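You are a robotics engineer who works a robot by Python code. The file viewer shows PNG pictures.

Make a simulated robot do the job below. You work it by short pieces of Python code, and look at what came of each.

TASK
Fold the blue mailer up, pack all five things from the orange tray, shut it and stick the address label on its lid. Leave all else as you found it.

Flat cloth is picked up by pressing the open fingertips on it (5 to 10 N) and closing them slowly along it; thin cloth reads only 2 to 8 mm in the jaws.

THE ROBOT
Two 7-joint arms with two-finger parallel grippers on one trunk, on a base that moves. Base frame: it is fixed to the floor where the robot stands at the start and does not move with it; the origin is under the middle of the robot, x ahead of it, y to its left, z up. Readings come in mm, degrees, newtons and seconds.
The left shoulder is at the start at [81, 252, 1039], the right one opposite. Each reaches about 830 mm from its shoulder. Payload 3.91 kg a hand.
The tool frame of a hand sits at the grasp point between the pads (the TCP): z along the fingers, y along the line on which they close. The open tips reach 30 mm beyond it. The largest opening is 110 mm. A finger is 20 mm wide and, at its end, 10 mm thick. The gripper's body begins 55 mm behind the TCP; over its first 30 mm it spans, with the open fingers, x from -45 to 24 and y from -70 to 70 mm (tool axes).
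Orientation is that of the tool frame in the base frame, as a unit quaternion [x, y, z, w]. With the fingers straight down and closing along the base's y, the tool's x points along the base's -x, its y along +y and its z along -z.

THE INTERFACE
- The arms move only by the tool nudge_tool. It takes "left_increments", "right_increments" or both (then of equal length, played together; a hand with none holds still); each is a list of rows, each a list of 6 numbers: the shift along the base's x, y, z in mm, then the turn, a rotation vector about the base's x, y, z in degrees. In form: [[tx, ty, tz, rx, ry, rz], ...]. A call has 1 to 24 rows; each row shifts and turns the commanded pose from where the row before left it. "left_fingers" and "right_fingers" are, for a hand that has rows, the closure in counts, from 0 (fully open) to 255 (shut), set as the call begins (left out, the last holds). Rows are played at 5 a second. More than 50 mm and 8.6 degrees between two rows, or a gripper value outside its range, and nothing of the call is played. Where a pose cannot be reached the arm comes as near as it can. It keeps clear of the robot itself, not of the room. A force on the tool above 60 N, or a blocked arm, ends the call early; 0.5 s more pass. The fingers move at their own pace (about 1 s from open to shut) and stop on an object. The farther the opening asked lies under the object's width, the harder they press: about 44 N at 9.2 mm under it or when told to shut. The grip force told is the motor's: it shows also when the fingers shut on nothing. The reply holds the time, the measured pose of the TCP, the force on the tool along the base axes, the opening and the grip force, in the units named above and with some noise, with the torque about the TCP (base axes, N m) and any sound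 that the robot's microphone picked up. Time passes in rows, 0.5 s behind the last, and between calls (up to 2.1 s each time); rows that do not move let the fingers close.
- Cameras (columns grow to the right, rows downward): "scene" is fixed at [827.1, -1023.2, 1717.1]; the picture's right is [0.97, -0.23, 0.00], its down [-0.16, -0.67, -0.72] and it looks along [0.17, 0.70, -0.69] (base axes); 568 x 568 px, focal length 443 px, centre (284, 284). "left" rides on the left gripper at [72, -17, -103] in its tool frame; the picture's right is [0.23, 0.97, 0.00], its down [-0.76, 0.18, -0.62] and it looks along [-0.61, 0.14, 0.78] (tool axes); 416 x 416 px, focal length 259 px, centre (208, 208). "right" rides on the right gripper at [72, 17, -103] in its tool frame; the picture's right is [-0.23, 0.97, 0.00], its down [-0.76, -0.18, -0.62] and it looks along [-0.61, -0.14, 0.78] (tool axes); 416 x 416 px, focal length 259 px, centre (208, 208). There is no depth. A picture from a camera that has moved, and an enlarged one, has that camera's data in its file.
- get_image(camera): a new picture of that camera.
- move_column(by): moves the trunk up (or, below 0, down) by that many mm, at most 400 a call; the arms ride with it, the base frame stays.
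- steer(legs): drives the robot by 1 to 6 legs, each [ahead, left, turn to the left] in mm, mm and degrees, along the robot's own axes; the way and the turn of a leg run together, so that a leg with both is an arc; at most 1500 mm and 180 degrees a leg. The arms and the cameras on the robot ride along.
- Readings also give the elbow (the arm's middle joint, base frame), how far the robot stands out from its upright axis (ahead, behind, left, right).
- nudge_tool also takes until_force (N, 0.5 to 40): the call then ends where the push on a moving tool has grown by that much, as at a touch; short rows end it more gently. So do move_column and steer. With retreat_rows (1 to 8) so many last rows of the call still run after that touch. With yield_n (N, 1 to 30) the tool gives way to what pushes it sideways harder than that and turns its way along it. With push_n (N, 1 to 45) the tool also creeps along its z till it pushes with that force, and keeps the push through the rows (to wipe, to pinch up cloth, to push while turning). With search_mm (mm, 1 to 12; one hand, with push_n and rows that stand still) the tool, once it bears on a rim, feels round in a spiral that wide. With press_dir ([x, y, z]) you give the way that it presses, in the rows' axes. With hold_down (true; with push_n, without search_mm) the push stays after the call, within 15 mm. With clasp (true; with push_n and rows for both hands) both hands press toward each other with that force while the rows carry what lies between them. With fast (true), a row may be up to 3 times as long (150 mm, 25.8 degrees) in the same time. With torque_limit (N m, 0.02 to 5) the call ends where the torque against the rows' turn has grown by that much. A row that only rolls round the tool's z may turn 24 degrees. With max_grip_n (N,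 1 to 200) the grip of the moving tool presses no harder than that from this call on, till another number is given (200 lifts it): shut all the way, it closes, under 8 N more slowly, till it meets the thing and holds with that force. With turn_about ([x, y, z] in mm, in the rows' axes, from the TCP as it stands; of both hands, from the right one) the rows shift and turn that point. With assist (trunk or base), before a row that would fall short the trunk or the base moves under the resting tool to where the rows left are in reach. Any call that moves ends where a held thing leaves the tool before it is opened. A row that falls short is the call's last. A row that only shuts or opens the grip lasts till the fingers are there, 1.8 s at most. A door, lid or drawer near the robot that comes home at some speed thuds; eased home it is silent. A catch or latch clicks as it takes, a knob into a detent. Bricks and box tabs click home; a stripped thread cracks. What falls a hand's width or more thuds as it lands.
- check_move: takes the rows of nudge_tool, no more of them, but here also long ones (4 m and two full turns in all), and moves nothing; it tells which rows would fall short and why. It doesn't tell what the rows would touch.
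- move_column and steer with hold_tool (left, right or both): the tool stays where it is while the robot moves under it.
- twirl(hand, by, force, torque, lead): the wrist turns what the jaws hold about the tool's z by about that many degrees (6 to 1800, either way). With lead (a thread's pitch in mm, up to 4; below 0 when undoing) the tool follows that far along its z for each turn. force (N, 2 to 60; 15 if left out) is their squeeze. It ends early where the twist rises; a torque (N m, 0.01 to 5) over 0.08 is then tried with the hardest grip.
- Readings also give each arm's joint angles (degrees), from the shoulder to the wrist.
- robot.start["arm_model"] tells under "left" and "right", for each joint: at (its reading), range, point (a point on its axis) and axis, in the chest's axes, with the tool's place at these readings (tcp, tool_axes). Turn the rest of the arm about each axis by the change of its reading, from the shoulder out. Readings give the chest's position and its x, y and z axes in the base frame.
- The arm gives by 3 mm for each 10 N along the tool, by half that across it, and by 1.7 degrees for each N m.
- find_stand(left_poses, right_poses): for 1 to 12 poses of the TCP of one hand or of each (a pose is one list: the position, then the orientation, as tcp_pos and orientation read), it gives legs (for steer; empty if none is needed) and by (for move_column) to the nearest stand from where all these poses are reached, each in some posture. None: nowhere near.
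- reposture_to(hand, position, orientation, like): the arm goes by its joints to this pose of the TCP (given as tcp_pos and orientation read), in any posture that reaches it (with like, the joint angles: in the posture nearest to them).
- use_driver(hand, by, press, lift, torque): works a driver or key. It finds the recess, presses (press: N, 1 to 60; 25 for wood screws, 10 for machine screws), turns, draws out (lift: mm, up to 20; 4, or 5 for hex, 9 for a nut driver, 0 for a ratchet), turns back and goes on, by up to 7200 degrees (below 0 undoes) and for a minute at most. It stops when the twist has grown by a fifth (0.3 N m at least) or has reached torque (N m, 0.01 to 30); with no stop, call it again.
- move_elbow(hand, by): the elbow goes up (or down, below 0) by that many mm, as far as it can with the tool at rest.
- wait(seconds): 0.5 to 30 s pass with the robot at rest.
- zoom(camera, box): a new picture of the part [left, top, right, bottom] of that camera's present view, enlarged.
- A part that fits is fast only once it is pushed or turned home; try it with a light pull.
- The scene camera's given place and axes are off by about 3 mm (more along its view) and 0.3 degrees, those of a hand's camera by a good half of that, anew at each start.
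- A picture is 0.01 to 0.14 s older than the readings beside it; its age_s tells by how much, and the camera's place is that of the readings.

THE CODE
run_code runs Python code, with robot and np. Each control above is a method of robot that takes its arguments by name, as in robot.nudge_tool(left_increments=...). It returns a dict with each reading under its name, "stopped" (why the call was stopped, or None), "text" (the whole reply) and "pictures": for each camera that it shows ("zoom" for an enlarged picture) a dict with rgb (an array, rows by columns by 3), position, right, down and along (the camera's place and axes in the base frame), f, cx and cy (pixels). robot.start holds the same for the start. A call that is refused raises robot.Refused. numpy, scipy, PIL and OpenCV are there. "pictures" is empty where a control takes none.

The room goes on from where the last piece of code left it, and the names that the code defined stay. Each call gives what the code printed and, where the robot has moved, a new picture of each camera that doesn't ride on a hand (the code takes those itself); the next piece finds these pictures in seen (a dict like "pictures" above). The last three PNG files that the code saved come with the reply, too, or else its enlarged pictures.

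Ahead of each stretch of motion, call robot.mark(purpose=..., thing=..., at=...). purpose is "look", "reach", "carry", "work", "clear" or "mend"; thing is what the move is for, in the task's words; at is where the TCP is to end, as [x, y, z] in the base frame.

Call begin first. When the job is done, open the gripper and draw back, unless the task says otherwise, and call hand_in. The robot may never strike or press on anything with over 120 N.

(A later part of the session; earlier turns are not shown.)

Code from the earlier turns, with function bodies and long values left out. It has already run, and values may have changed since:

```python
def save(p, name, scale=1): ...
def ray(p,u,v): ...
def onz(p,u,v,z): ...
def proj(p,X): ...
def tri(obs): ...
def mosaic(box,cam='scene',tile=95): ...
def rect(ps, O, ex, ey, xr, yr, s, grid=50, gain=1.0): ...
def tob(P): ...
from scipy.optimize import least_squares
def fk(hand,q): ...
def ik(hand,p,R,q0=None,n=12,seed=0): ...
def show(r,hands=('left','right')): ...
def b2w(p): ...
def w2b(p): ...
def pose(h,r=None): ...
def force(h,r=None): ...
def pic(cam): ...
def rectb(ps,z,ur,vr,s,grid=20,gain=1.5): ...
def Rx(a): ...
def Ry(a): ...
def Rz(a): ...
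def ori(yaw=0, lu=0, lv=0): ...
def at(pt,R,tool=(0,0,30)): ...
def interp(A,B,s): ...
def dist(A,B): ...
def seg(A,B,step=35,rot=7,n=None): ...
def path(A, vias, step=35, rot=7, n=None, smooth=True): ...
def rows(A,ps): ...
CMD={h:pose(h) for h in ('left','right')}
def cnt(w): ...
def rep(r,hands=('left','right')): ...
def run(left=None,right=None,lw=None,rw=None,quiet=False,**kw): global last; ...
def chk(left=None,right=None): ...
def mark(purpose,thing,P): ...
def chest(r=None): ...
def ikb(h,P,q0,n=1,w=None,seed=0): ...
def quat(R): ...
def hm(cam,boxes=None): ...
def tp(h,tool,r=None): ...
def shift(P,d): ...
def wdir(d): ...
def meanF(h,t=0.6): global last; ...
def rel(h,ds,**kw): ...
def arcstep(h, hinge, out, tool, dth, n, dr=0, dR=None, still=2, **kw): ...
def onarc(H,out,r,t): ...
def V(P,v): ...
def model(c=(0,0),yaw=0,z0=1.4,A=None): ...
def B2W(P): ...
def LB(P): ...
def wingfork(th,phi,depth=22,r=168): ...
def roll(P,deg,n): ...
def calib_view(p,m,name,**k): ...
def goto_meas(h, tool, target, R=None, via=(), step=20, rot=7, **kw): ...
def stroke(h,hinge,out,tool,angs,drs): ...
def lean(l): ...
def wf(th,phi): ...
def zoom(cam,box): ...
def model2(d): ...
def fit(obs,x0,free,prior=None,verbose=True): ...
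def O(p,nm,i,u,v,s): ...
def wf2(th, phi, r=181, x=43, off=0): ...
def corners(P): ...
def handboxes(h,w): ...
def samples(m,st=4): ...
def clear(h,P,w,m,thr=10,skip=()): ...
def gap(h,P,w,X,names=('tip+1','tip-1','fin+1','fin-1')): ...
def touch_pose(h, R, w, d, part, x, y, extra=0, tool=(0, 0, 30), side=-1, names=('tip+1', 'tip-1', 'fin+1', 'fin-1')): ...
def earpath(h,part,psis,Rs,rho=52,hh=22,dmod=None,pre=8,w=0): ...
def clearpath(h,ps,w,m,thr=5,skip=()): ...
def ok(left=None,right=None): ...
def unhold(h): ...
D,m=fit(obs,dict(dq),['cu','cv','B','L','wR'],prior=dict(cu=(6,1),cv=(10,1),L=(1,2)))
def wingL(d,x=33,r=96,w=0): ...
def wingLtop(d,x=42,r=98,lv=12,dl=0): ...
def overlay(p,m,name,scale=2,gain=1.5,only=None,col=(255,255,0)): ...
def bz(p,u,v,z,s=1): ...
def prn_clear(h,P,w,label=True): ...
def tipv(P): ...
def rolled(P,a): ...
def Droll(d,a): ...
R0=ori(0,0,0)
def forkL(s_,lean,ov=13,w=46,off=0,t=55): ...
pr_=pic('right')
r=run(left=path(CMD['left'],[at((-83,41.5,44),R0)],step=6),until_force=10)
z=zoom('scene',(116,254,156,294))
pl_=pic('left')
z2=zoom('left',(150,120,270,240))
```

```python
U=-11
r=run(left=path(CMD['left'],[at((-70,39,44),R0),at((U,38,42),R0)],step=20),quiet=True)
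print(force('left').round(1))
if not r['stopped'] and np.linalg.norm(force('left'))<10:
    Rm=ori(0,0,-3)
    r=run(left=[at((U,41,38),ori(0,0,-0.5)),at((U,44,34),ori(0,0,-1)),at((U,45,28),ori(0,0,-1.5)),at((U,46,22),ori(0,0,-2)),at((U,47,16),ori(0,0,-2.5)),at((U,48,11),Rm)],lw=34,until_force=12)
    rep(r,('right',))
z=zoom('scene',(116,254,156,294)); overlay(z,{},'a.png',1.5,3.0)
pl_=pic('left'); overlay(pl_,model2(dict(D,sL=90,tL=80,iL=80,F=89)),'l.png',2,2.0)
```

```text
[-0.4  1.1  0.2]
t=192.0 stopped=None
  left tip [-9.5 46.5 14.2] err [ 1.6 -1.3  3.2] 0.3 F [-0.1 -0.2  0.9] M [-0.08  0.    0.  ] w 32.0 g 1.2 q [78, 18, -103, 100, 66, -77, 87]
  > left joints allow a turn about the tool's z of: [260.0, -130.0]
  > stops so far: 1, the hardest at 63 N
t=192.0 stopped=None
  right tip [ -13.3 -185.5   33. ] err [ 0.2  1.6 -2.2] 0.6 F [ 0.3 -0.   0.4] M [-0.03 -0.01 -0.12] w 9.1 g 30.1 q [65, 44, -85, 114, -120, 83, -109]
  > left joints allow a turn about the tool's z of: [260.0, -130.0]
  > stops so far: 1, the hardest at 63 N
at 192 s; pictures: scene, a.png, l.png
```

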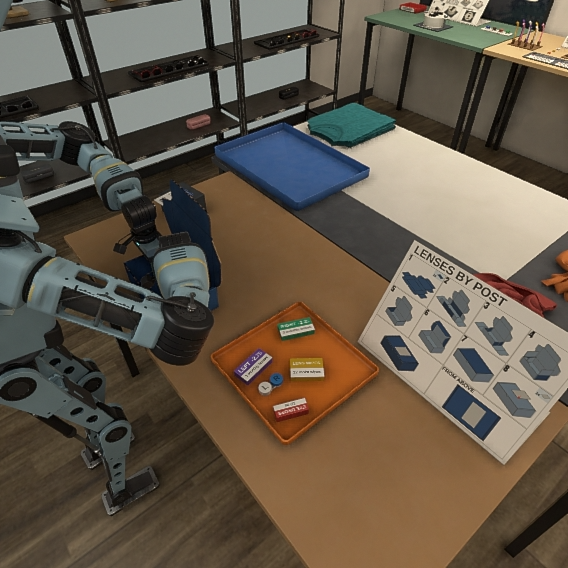

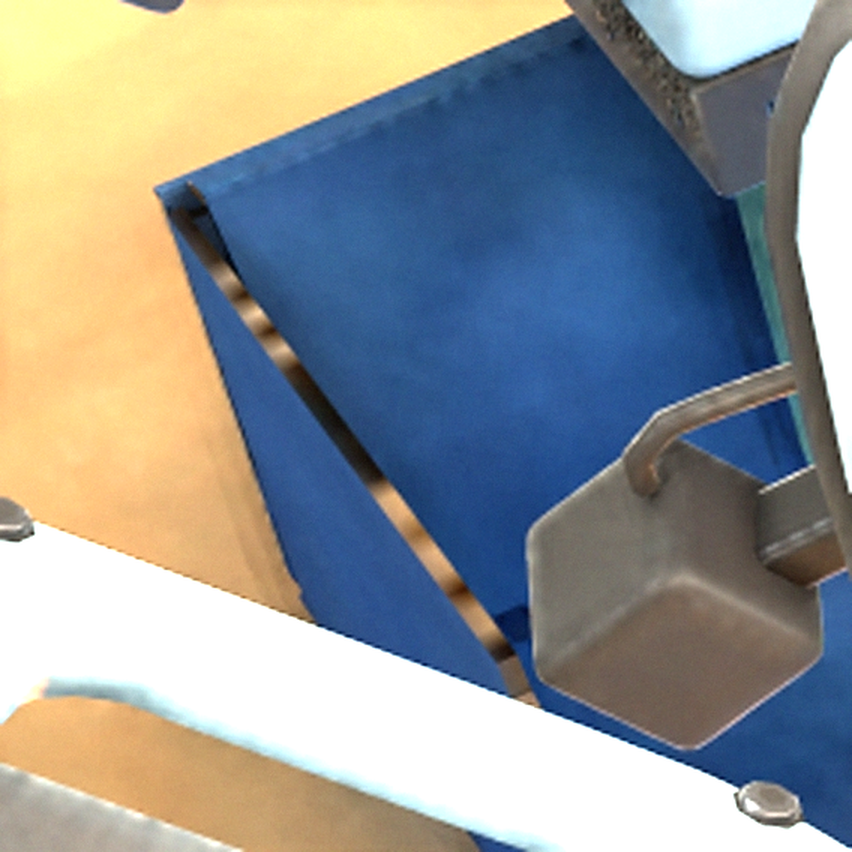

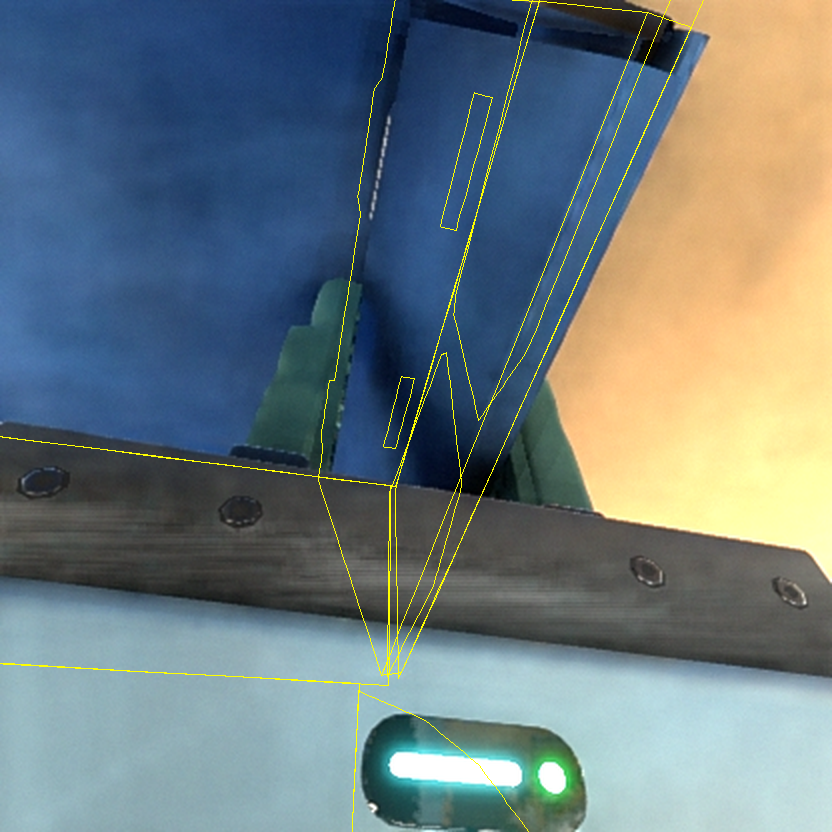

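```python
CMD['left']=shift(CMD['left'],(0,0,3)); U=-9
r=run(left=path(CMD['left'],[at((U,52,11.5),Rm),at((U,76,11.5),Rm)],step=3.5,smooth=False),until_force=16)
rep(r,('right',))
z=zoom('scene',(116,254,156,294)); overlay(z,{},'a.png',1.5,3.0)
pl_=pic('left'); overlay(pl_,model2(dict(D,sL=90,tL=90,iL=90,F=89)),'l.png',2,2.0)
z2=zoom('left',(140,20,260,140)); overlay(z2,{},'b.png',2,3)
```

```text
t=194.3 stopped=None
  left tip [-9.6 70.6 11.2] err [-0.4 -5.2 -0.3] 0.6 F [-0.6 -7.   0.8] M [-0.25  0.03  0.  ] w 34.7 g 3.7 q [78, 22, -104, 102, 65, -76, 86]
  > left joints allow a turn about the tool's z of: [260.0, -140.0]
  > stops so far: 1, the hardest at 63 N
t=194.3 stopped=None
  right tip [ -14.2 -183.9   33.9] err [-0.7  3.1 -1.3] 0.3 F [ 1.4  6.1 -0.8] M [ 0.03 -0.05 -0.08] w 9.1 g 30.2 q [65, 44, -85, 114, -120, 82, -109]
  > left joints allow a turn about the tool's z of: [260.0, -140.0]
  > stops so far: 1, the hardest at 63 N
at 194 s; pictures: scene, a.png, l.png, b.png
```

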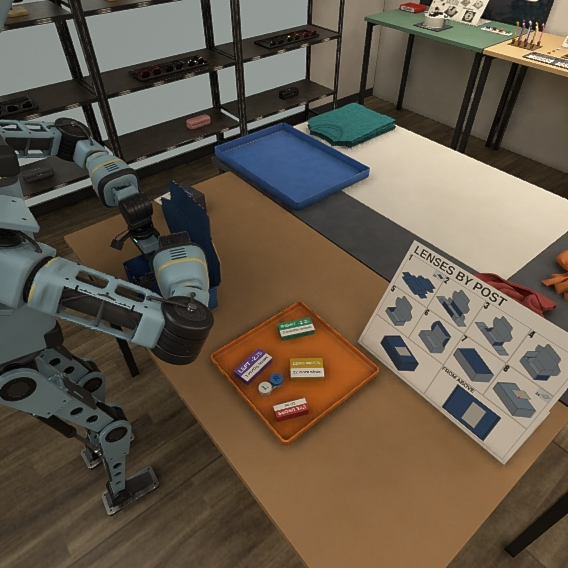

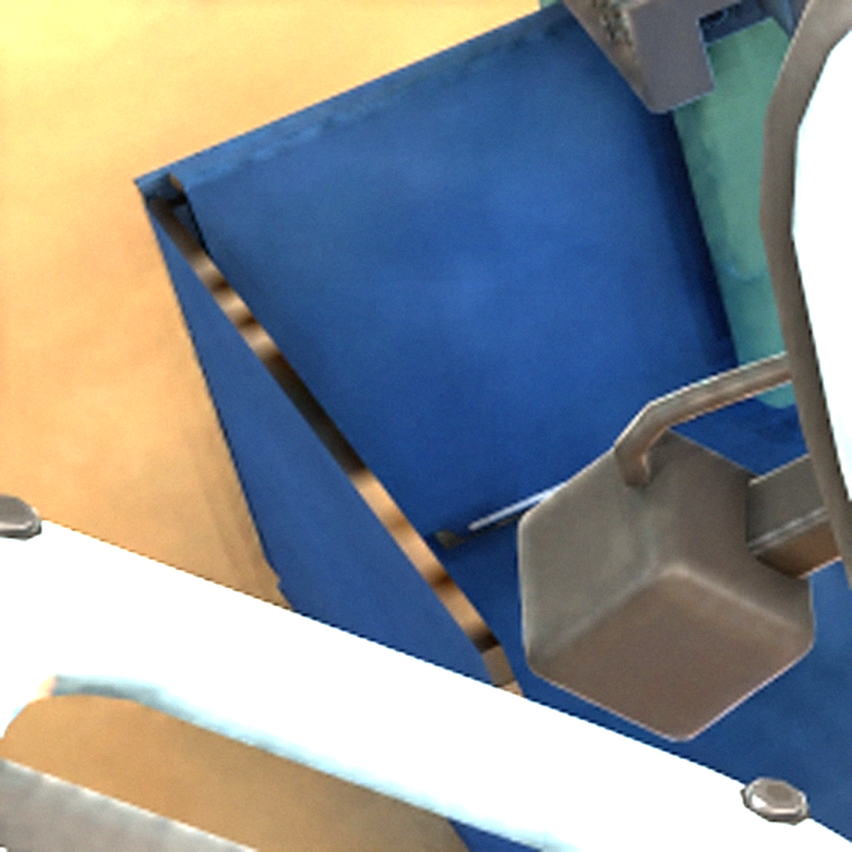

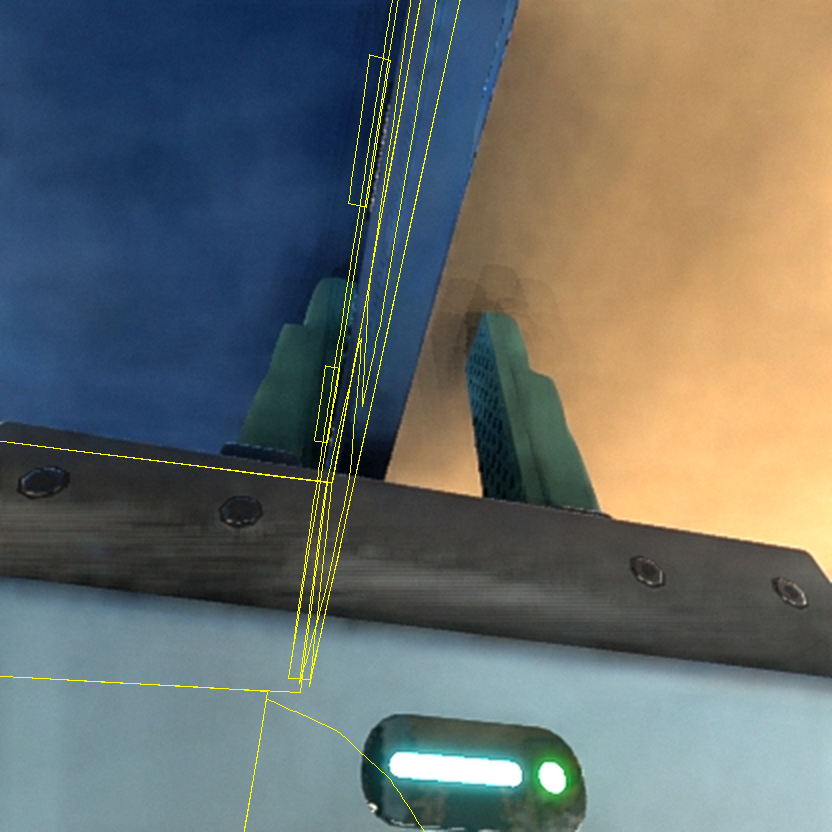

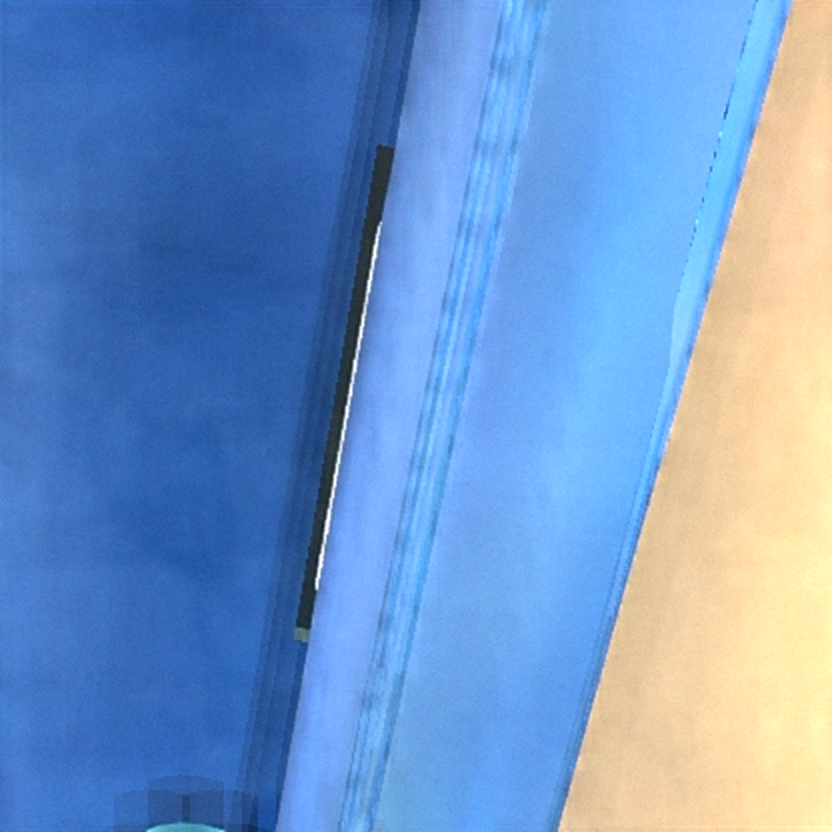

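```python
r=run(left=[shift(CMD['left'],(0,4,0)),shift(CMD['left'],(0,8,0)),shift(CMD['left'],(0,10,0))],until_force=15)
P0=CMD['left']
r=run(left=[CMD['left']]*5,push_n=18)
rep(r,('right',))
z=zoom('scene',(116,254,156,294)); overlay(z,{},'a.png',1.5,3.0)
z2=zoom('left',(140,20,260,140)); overlay(z2,{},'b.png',2,3)
```

```text
t=195.3 stopped=None
  left tip [-8.4 74.4 13.2] err [  0.7 -10.8   1.7] 1.5 F [ -1.6 -17.3   3.5] M [-0.44  0.11 -0.04] w 36.0 g 8.6 q [78, 24, -104, 103, 65, -75, 85]
  > left joints allow a turn about the tool's z of: [260.0, -140.0]
  > stops so far: 1, the hardest at 63 N
t=196.6 stopped=None
  left tip [-8.  74.6  5. ] err [  1.  -10.2  -6.5] 2.2 F [ -2.3 -17.4   9.3] M [-0.54  0.02 -0.04] w 35.8 g 8.5 q [77, 24, -104, 102, 64, -74, 85]
  > left_mean force: [5.89, -16.32, 8.34]
  > right_mean force: [-5.68, 17.14, -0.24]
  > left joints allow a turn about the tool's z of: [260.0, -140.0]
  > stops so far: 1, the hardest at 63 N
t=196.6 stopped=None
  right tip [ -14.4 -177.5   32.3] err [-0.9  9.4 -2.9] 0.1 F [ 2.3 18.3 -0.4] M [-0.17 -0.1  -0.18] w 9.1 g 30.0 q [65, 43, -85, 114, -120, 83, -109]
  > left_mean force: [5.89, -16.32, 8.34]
  > right_mean force: [-5.68, 17.14, -0.24]
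  > left joints allow a turn about the tool's z of: [260.0, -140.0]
  > stops so far: 1, the hardest at 63 N
at 197 s; pictures: scene, a.png, b.png
```

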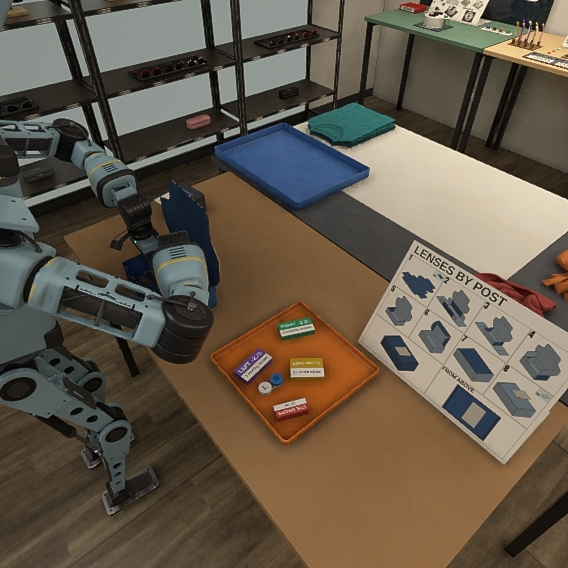

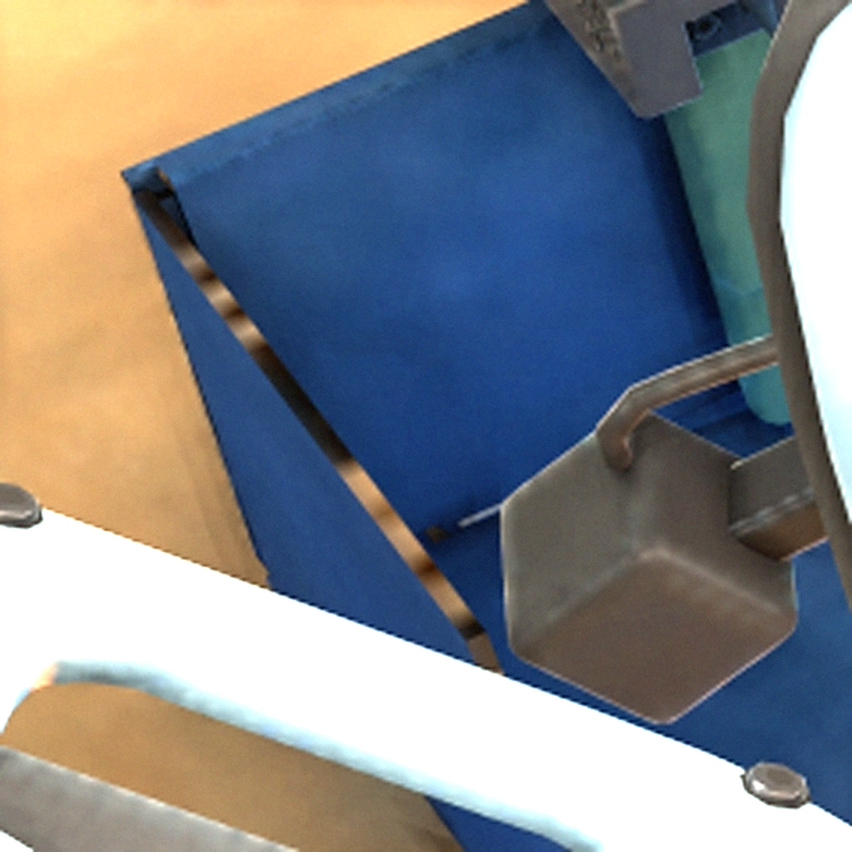

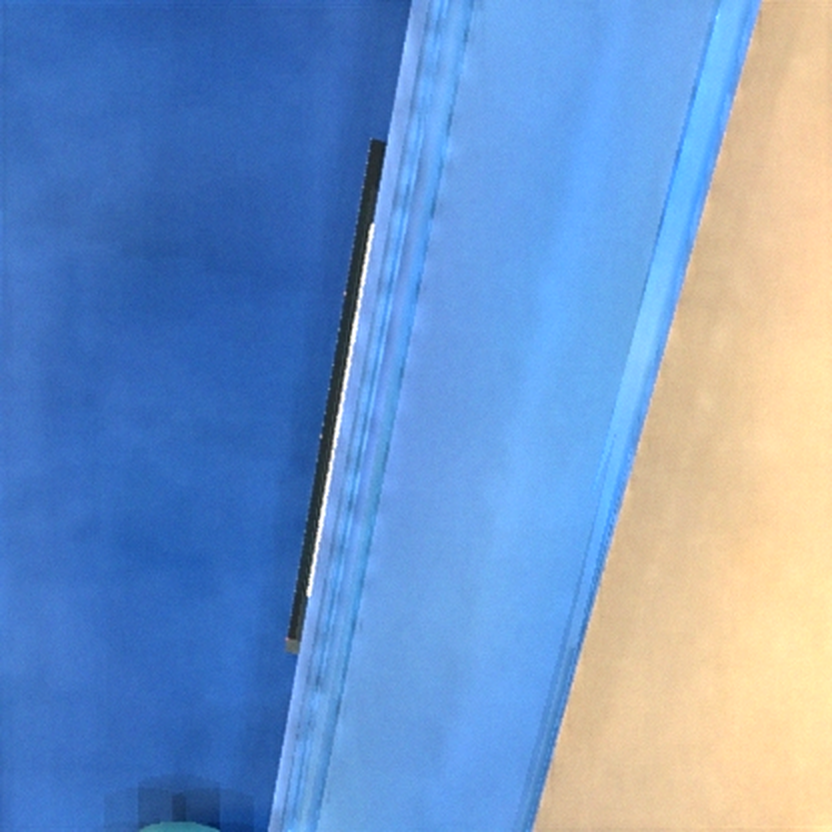

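```python
CMD['left']=pose('left'); CMD['right']=pose('right')
z=zoom('scene',(120,257,146,283)); print(z['f']/443); overlay(z,{},'a.png',2,3.5)
z=zoom('scene',(185,255,235,315)); d=dict(D,cv=-60,cu=-10,sL=90,tL=90,iL=90,F=90,L=2); overlay(z,model2(d),'b.png',1.5,3,only=('B','L','wR','sR','floor'))
z3=zoom('right',(120,0,220,100)); overlay(z3,{},'c.png',2,3.0)
```

```text
16.005417607223475
at 197 s; pictures: a.png, b.png, c.png
```

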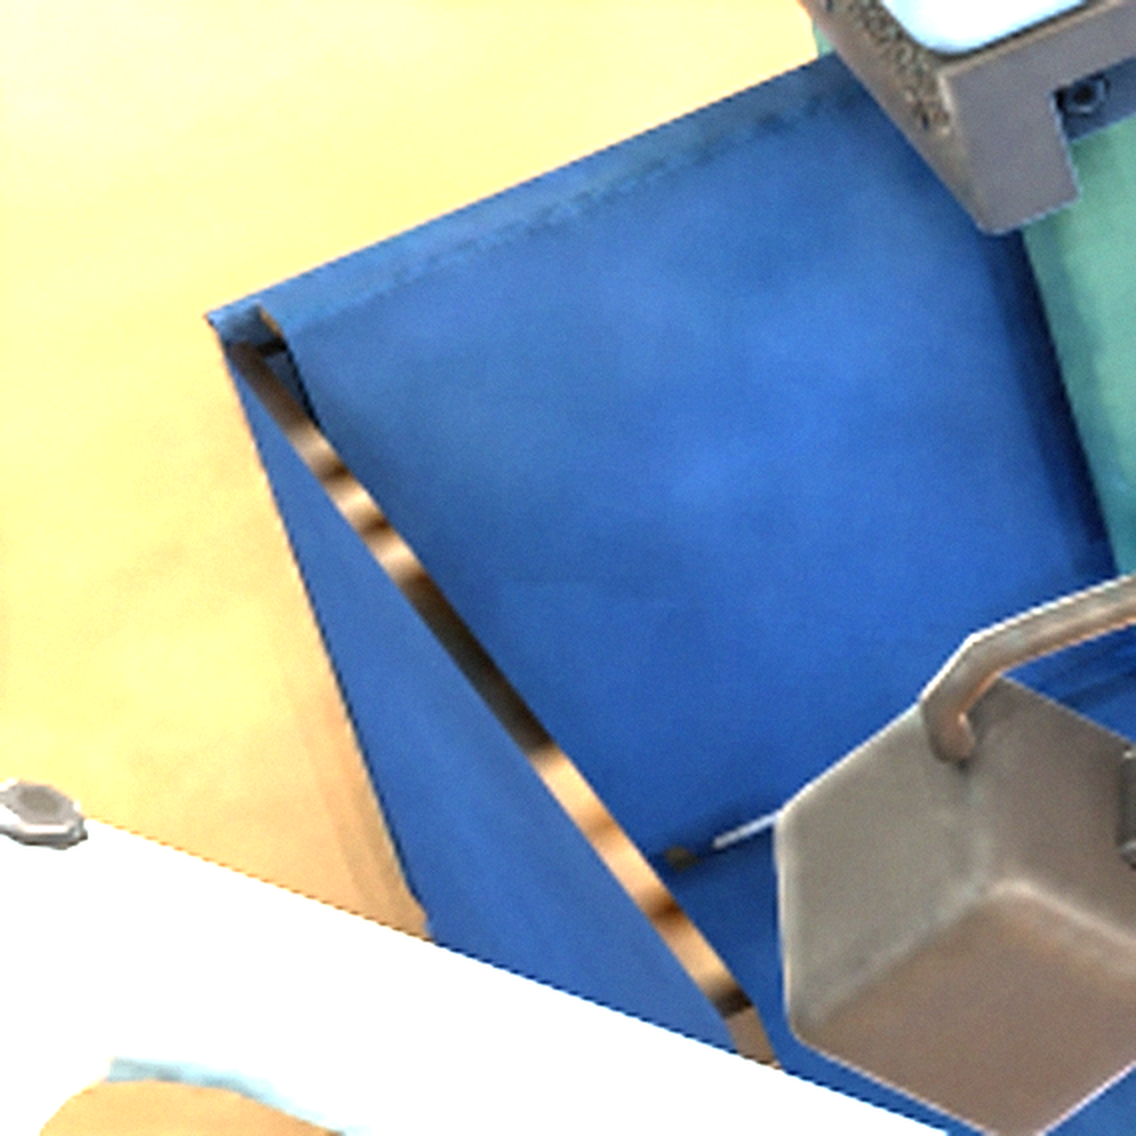

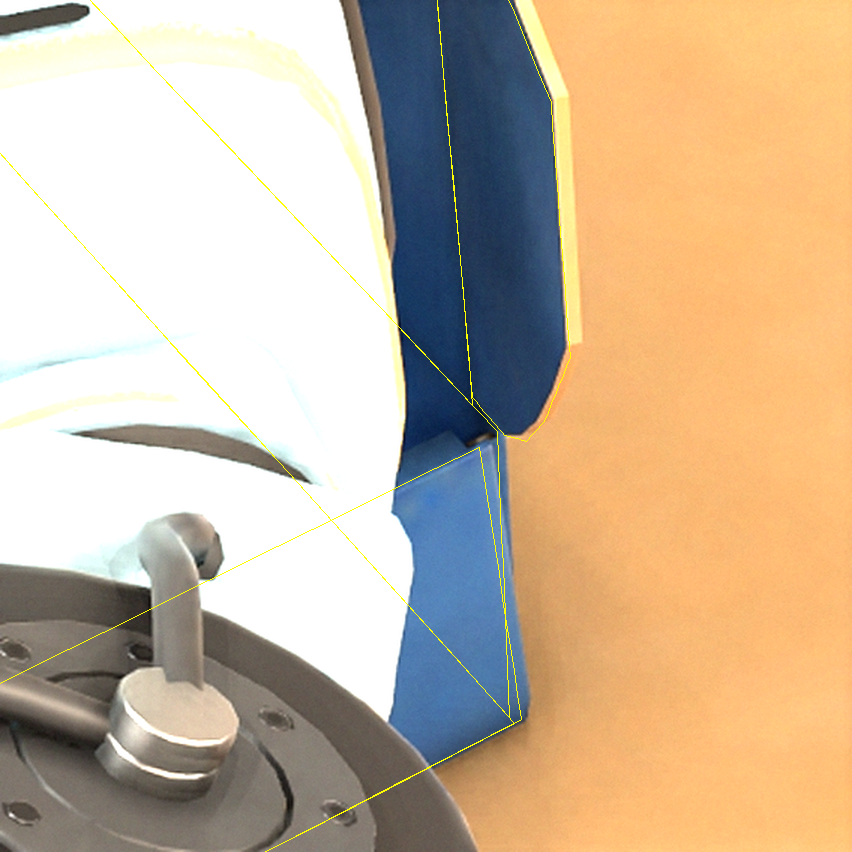

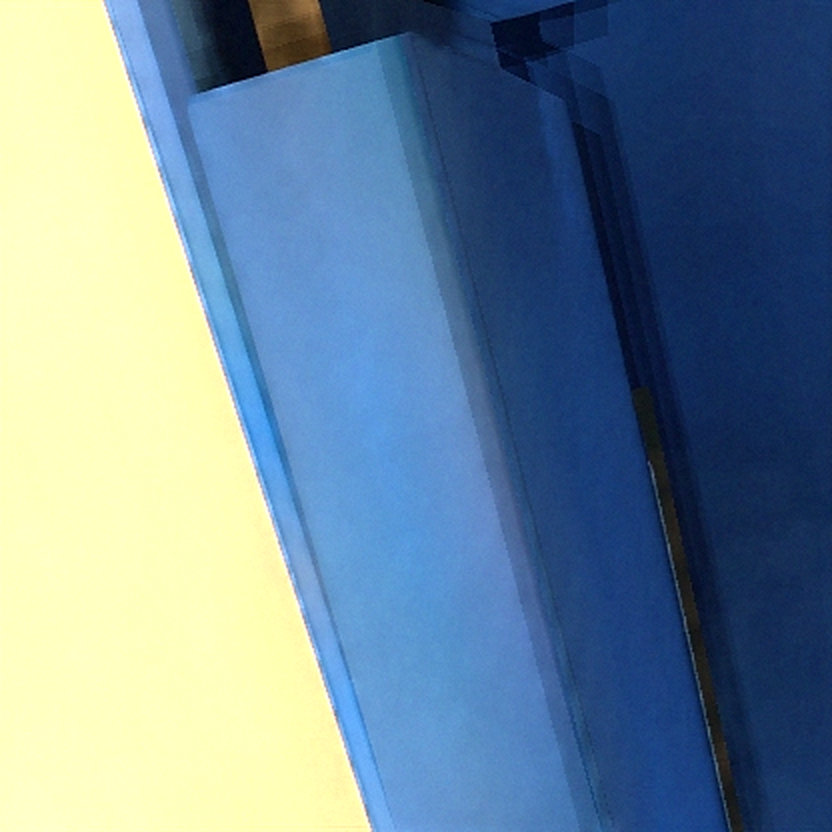

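```python
CMD['left']=shift(pose('left'),(-0.5,10,-3)); CMD['right']=shift(pose('right'),(0.5,-9,0))
U=-9
pp=[at((U,77,3.5),Rm),at((U,70,5),Rm),at((U,64,7),Rm),at((U,62,20),Rm),at((U,62,45),ori(0,0,-2)),at((U,63,70),ori(0,0,-1)),at((U,64,88),R0),at((U,70,90),R0),at((U,73,86),R0)]
mark('work','top of the left side wall',at((U,73,78),R0))
r=run(left=pp); rep(r,('right',))
z=zoom('scene',(120,257,146,283)); overlay(z,{},'a.png',1.5,3.5)
pl_=pic('left'); overlay(pl_,{},'l.png',2,2.0)
z2=zoom('left',(130,90,230,190)); overlay(z2,{},'b.png',2,3)
```

```text
t=198.6 stopped=None
  left tip [-8.4 72.7 79.2] err [ 0.7 -1.5 -6.8] 2.3 F [ 0.2  0.1 -0.2] M [-0.06 -0.01  0.03] w 33.9 g 0.1 q [84, 25, -100, 109, 71, -82, 88]
  > left joints allow a turn about the tool's z of: [260.0, -100.0]
  > stops so far: 1, the hardest at 63 N
t=198.6 stopped=None
  right tip [ -13.8 -186.7   33.1] err [ 0.1 -0.1  0.8] 0.4 F [-0.  -0.1  0.3] M [-0.02 -0.01  0.  ] w 9.1 g 30.5 q [65, 44, -85, 114, -120, 83, -109]
  > left joints allow a turn about the tool's z of: [260.0, -100.0]
  > stops so far: 1, the hardest at 63 N
at 199 s; pictures: scene, a.png, l.png, b.png
```

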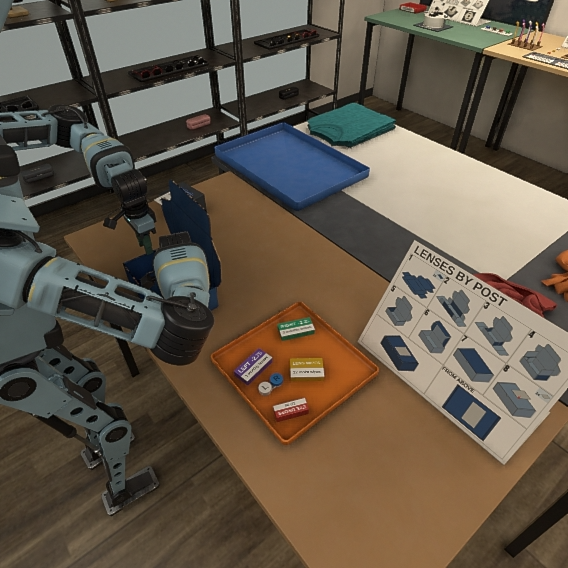

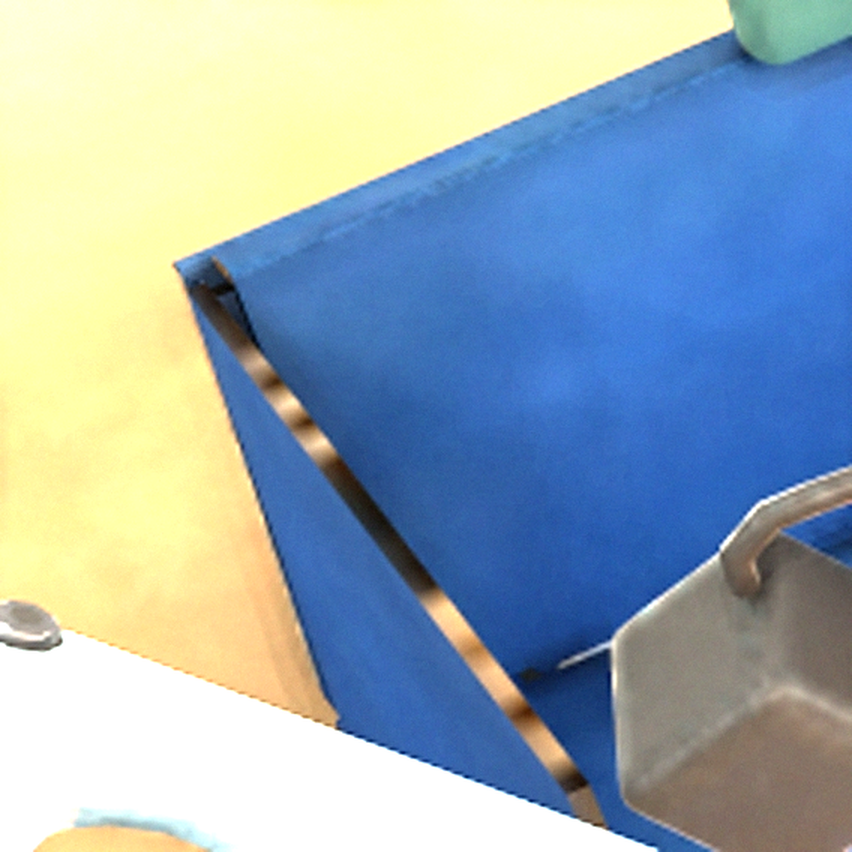

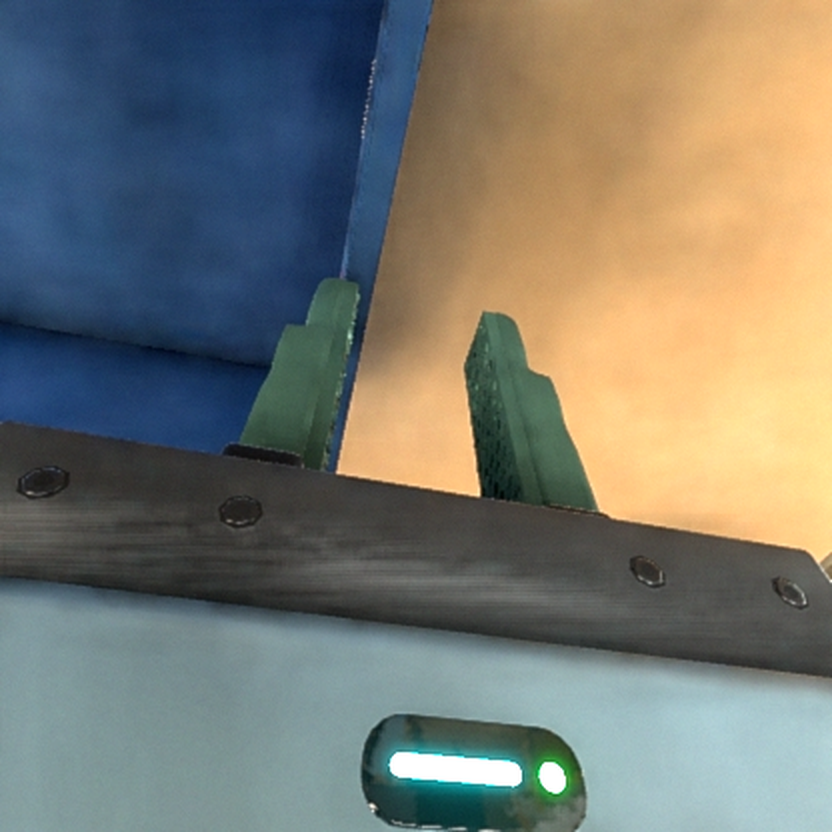

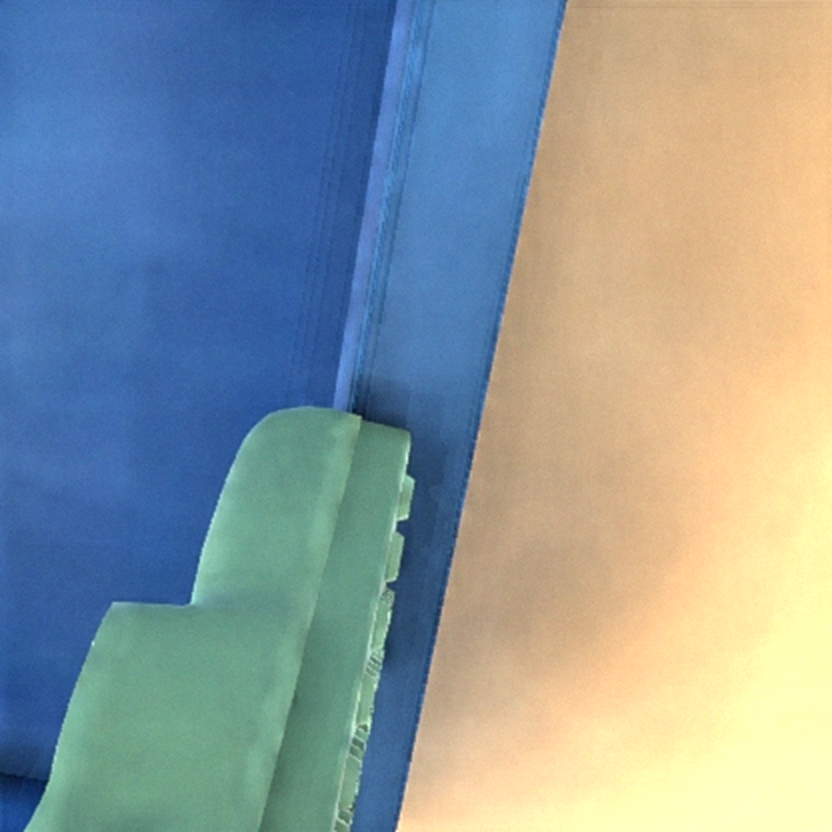

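```python
CMD['left']=pose('left'); print(CMD['left'][1].round(3))
r=run(left=[shift(CMD['left'],(0,1.0,0))]*5,push_n=28,hold_down=True)
rep(r,('right',))
z=zoom('scene',(120,257,146,283)); overlay(z,{},'a.png',1.5,3.5)
z2=zoom('left',(130,90,230,190)); overlay(z2,{},'b.png',2,3)
```

```text
[[-1.    -0.007 -0.002]
 [-0.007  0.999  0.039]
 [ 0.002  0.039 -0.999]]
t=199.8 stopped=None
  left tip [-7.4 70.5 77.7] err [ 0.8 -2.6 -1.5] 1.1 F [-2.4  1.6 28.5] M [-0.5   0.11 -0.03] w 33.7 g 0.1 q [83, 25, -99, 109, 70, -81, 87]
  > left_mean force: [-2.5, -1.04, 22.98]
  > right_mean force: [2.01, 1.23, 0.3]
  > left joints allow a turn about the tool's z of: [260.0, -90.0]
  > heard: click, click
  > stops so far: 1, the hardest at 63 N
t=199.8 stopped=None
  right tip [ -13.8 -186.9   32.9] err [ 0.  -0.2  0.6] 0.4 F [ 3.3 -0.   1.5] M [-0.06 -0.11  0.03] w 9.1 g 30.0 q [65, 44, -85, 114, -120, 83, -110]
  > left_mean force: [-2.5, -1.04, 22.98]
  > right_mean force: [2.01, 1.23, 0.3]
  > left joints allow a turn about the tool's z of: [260.0, -90.0]
  > heard: click, click
  > stops so far: 1, the hardest at 63 N
at 200 s; pictures: scene, a.png, b.png
```

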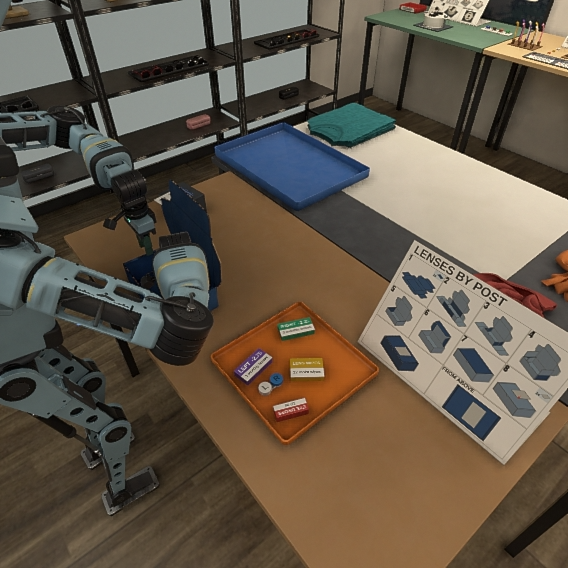

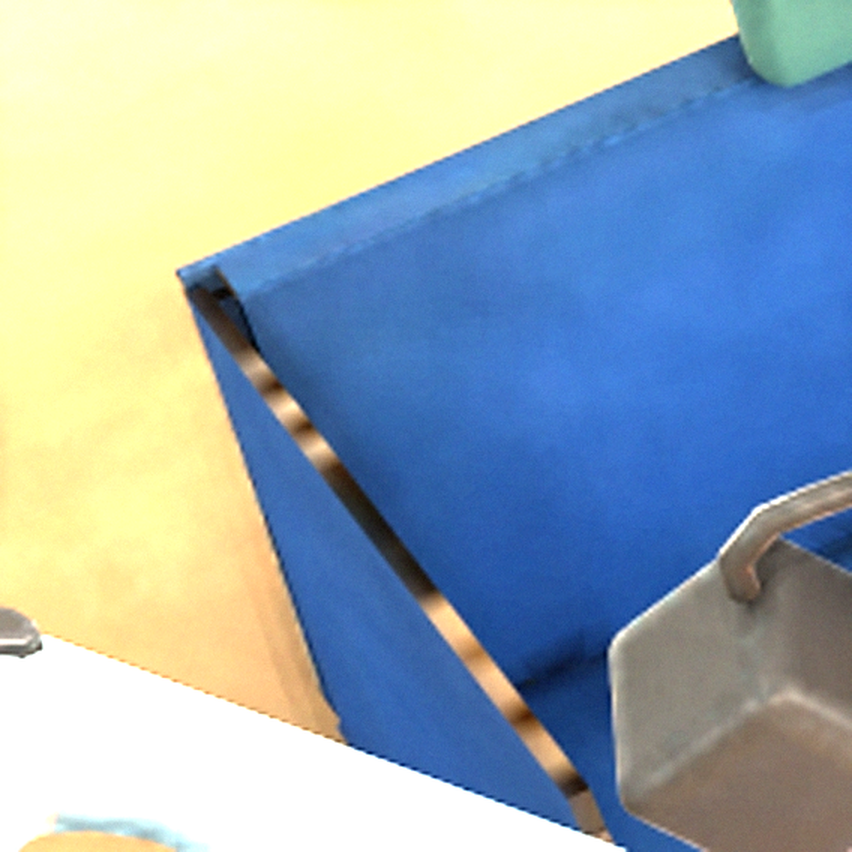

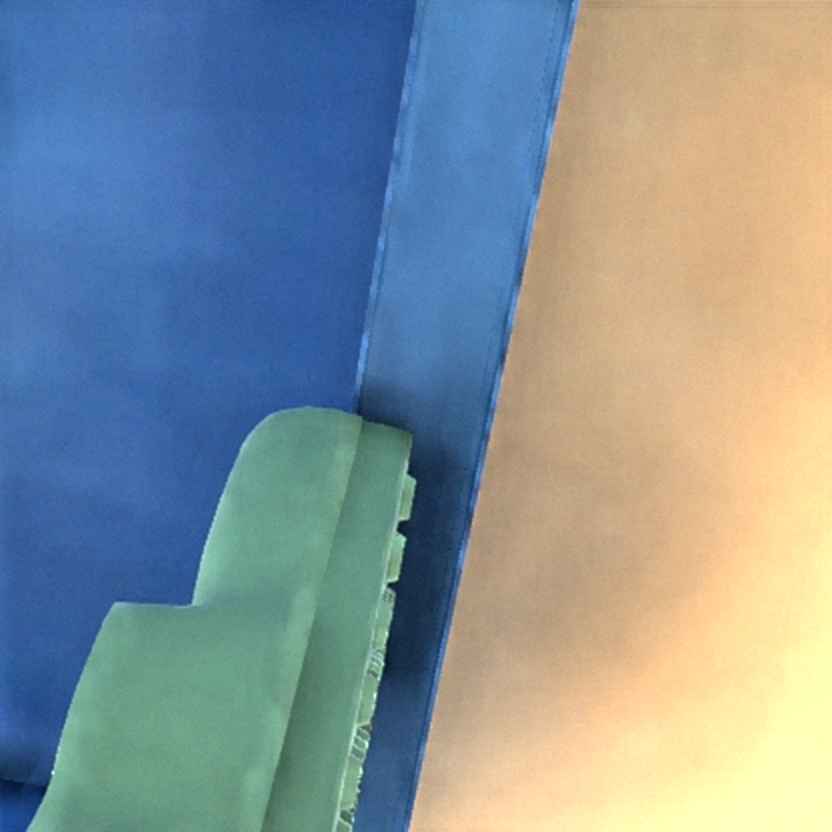

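```python
D.update(sL=90,tL=90,iL=90,eFL=90,eBL=90,F=90,cu=-9.5,cv=-66.5)
zT=zoom('scene',(225,305,335,430)); save(zT,'a.png',2)
z1=zoom('scene',(228,343,290,405)); save(z1,'b.png',1.8)
```

```text
at 200 s; pictures: a.png, b.png
```

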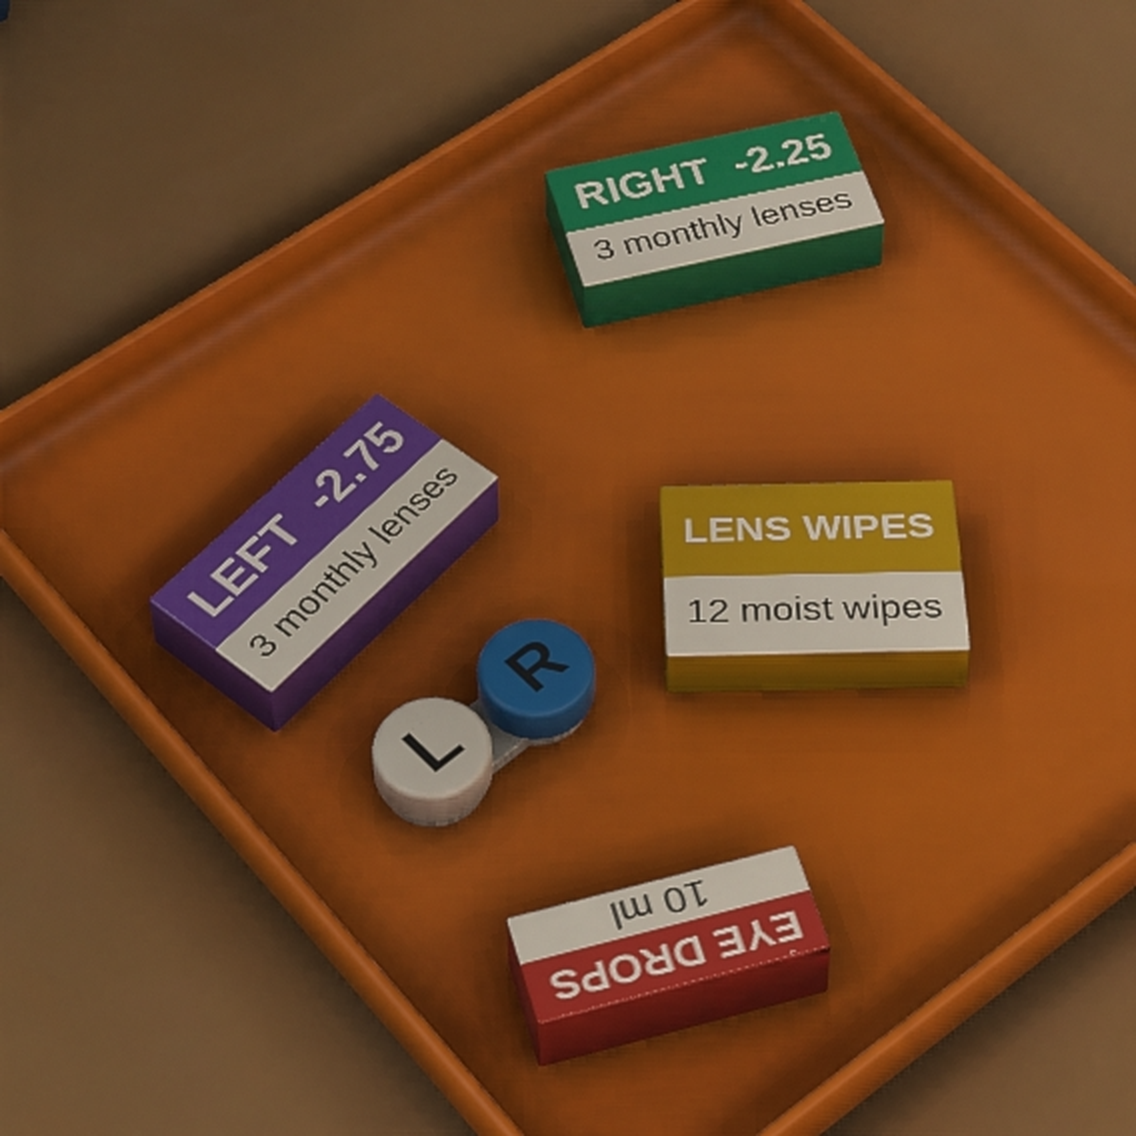

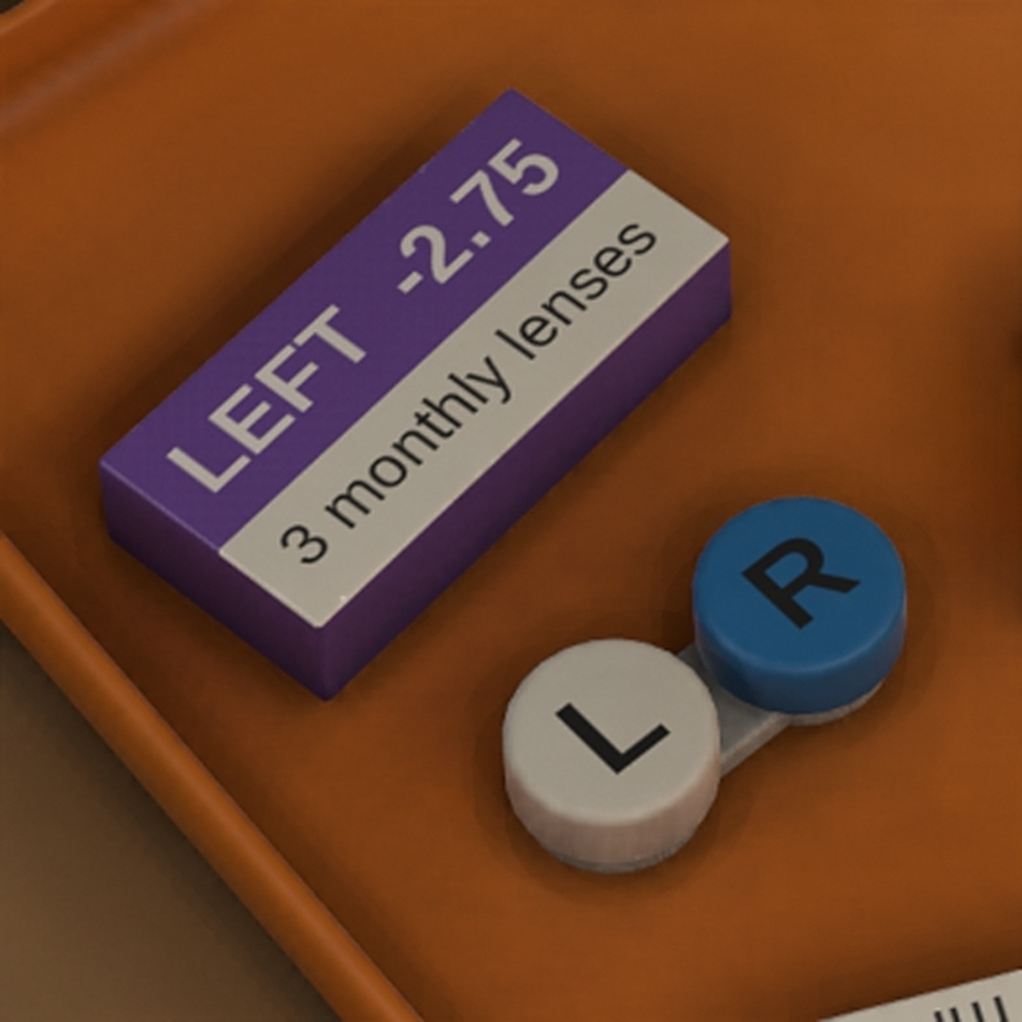

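```python
ZF=3.0 # tray floor
def boxfit(p,top,bot,s=2):
    # top: 4 corners in order (long edge first); bot: {index: pixel}
    def cs(x):
        c=x[:2]; a=np.radians(x[2]); e=np.array([np.cos(a),np.sin(a)]); n=np.array([-e[1],e[0]])
        return np.array([c-e*x[3]/2+n*x[4]/2,c+e*x[3]/2+n*x[4]/2,c+e*x[3]/2-n*x[4]/2,c-e*x[3]/2-n*x[4]/2])
    def f(x):
        C=cs(x); X=np.r_[np.c_[C,np.full(4,ZF+x[5])],np.c_[C[list(bot)],np.full(len(bot),ZF)]]
        return (proj(p,B2W(X))*s-np.array(list(top)+list(bot.values()))).ravel()
    T=np.array([bz(p,u,v,25,s)[:2] for u,v in top]); e=T[1]-T[0]
    r=least_squares(f,[*T.mean(0),np.degrees(np.arctan2(e[1],e[0])),np.linalg.norm(e),np.linalg.norm(T[2]-T[1]),22])
    return r.x.round(1),np.abs(r.fun).max().round(1)
IT={}
for nm,top,bot in [('LEFT',[(150,602),(378,394),(498,478),(271,692)],{3:(275,733),2:(498,520),0:(155,641)}),
 ('RIGHT',[(545,172),(838,112),(884,222),(584,287)],{3:(585,329),2:(881,263)}),
 ('WIPES',[(660,487),(952,480),(970,649),(668,657)],{3:(669,692),2:(967,685)}),
 ('DROPS',[(507,917),(794,847),(831,949),(538,1023)],{3:(540,1066),2:(828,991)})]:
    x,e=boxfit(zT,top,bot); IT[nm]=x; print(nm,x,e)
for h in (17,20,23):
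    L_=bz(z1,611,729,h,1.8); R_=bz(z1,799,585,h,1.8); print(h,L_.round(1),R_.round(1),np.linalg.norm(L_-R_).round(1),np.linalg.norm(bz(z1,503,735,h,1.8)-bz(z1,718,723,h,1.8)).round(1), bz(z1,615,822,h,1.8).round(1))
print(bz(z1,617,872,3,1.8).round(1))
for uv in [(0,412),(0,560),(690,0),(800,0),(1136,285),(1136,880),(790,1136),(505,1136),(0,440),(0,530)]: print(uv,bz(zT,*uv,22,2).round())
```

```text
LEFT [  30.7 -426.4   12.3   89.9   44.4   18.8] 1.1
RIGHT [ 189.1 -395.8  -22.2   90.1   44.5   18.8] 0.8
WIPES [ 130.1 -512.3  -35.9   79.9   55.    16.4] 1.0
DROPS [  29.7 -577.   -22.    74.9   30.    20.3] 0.7
17 [  16.8 -494.2   17. ] [  52.7 -491.1   17. ] 36.0 30.8 [   8.3 -506.9   17. ]
20 [  15.8 -495.8   20. ] [  51.5 -492.8   20. ] 35.9 30.7 [   7.3 -508.5   20. ]
23 [  14.7 -497.4   23. ] [  50.3 -494.4   23. ] 35.8 30.6 [   6.2 -510.1   23. ]
[   8.6 -506.3    3. ]
(0, 412) [ -17. -336.   22.]
(0, 560) [ -43. -379.   22.]
(690, 0) [ 233. -330.   22.]
(800, 0) [ 259. -350.   22.]
(1136, 285) [ 264. -495.   22.]
(1136, 880) [ 132. -636.   22.]
(790, 1136) [  20. -637.   22.]
(505, 1136) [ -34. -595.   22.]
(0, 440) [ -22. -344.   22.]
(0, 530) [ -38. -370.   22.]
at 200 s; pictures: none, as the robot has not moved
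```

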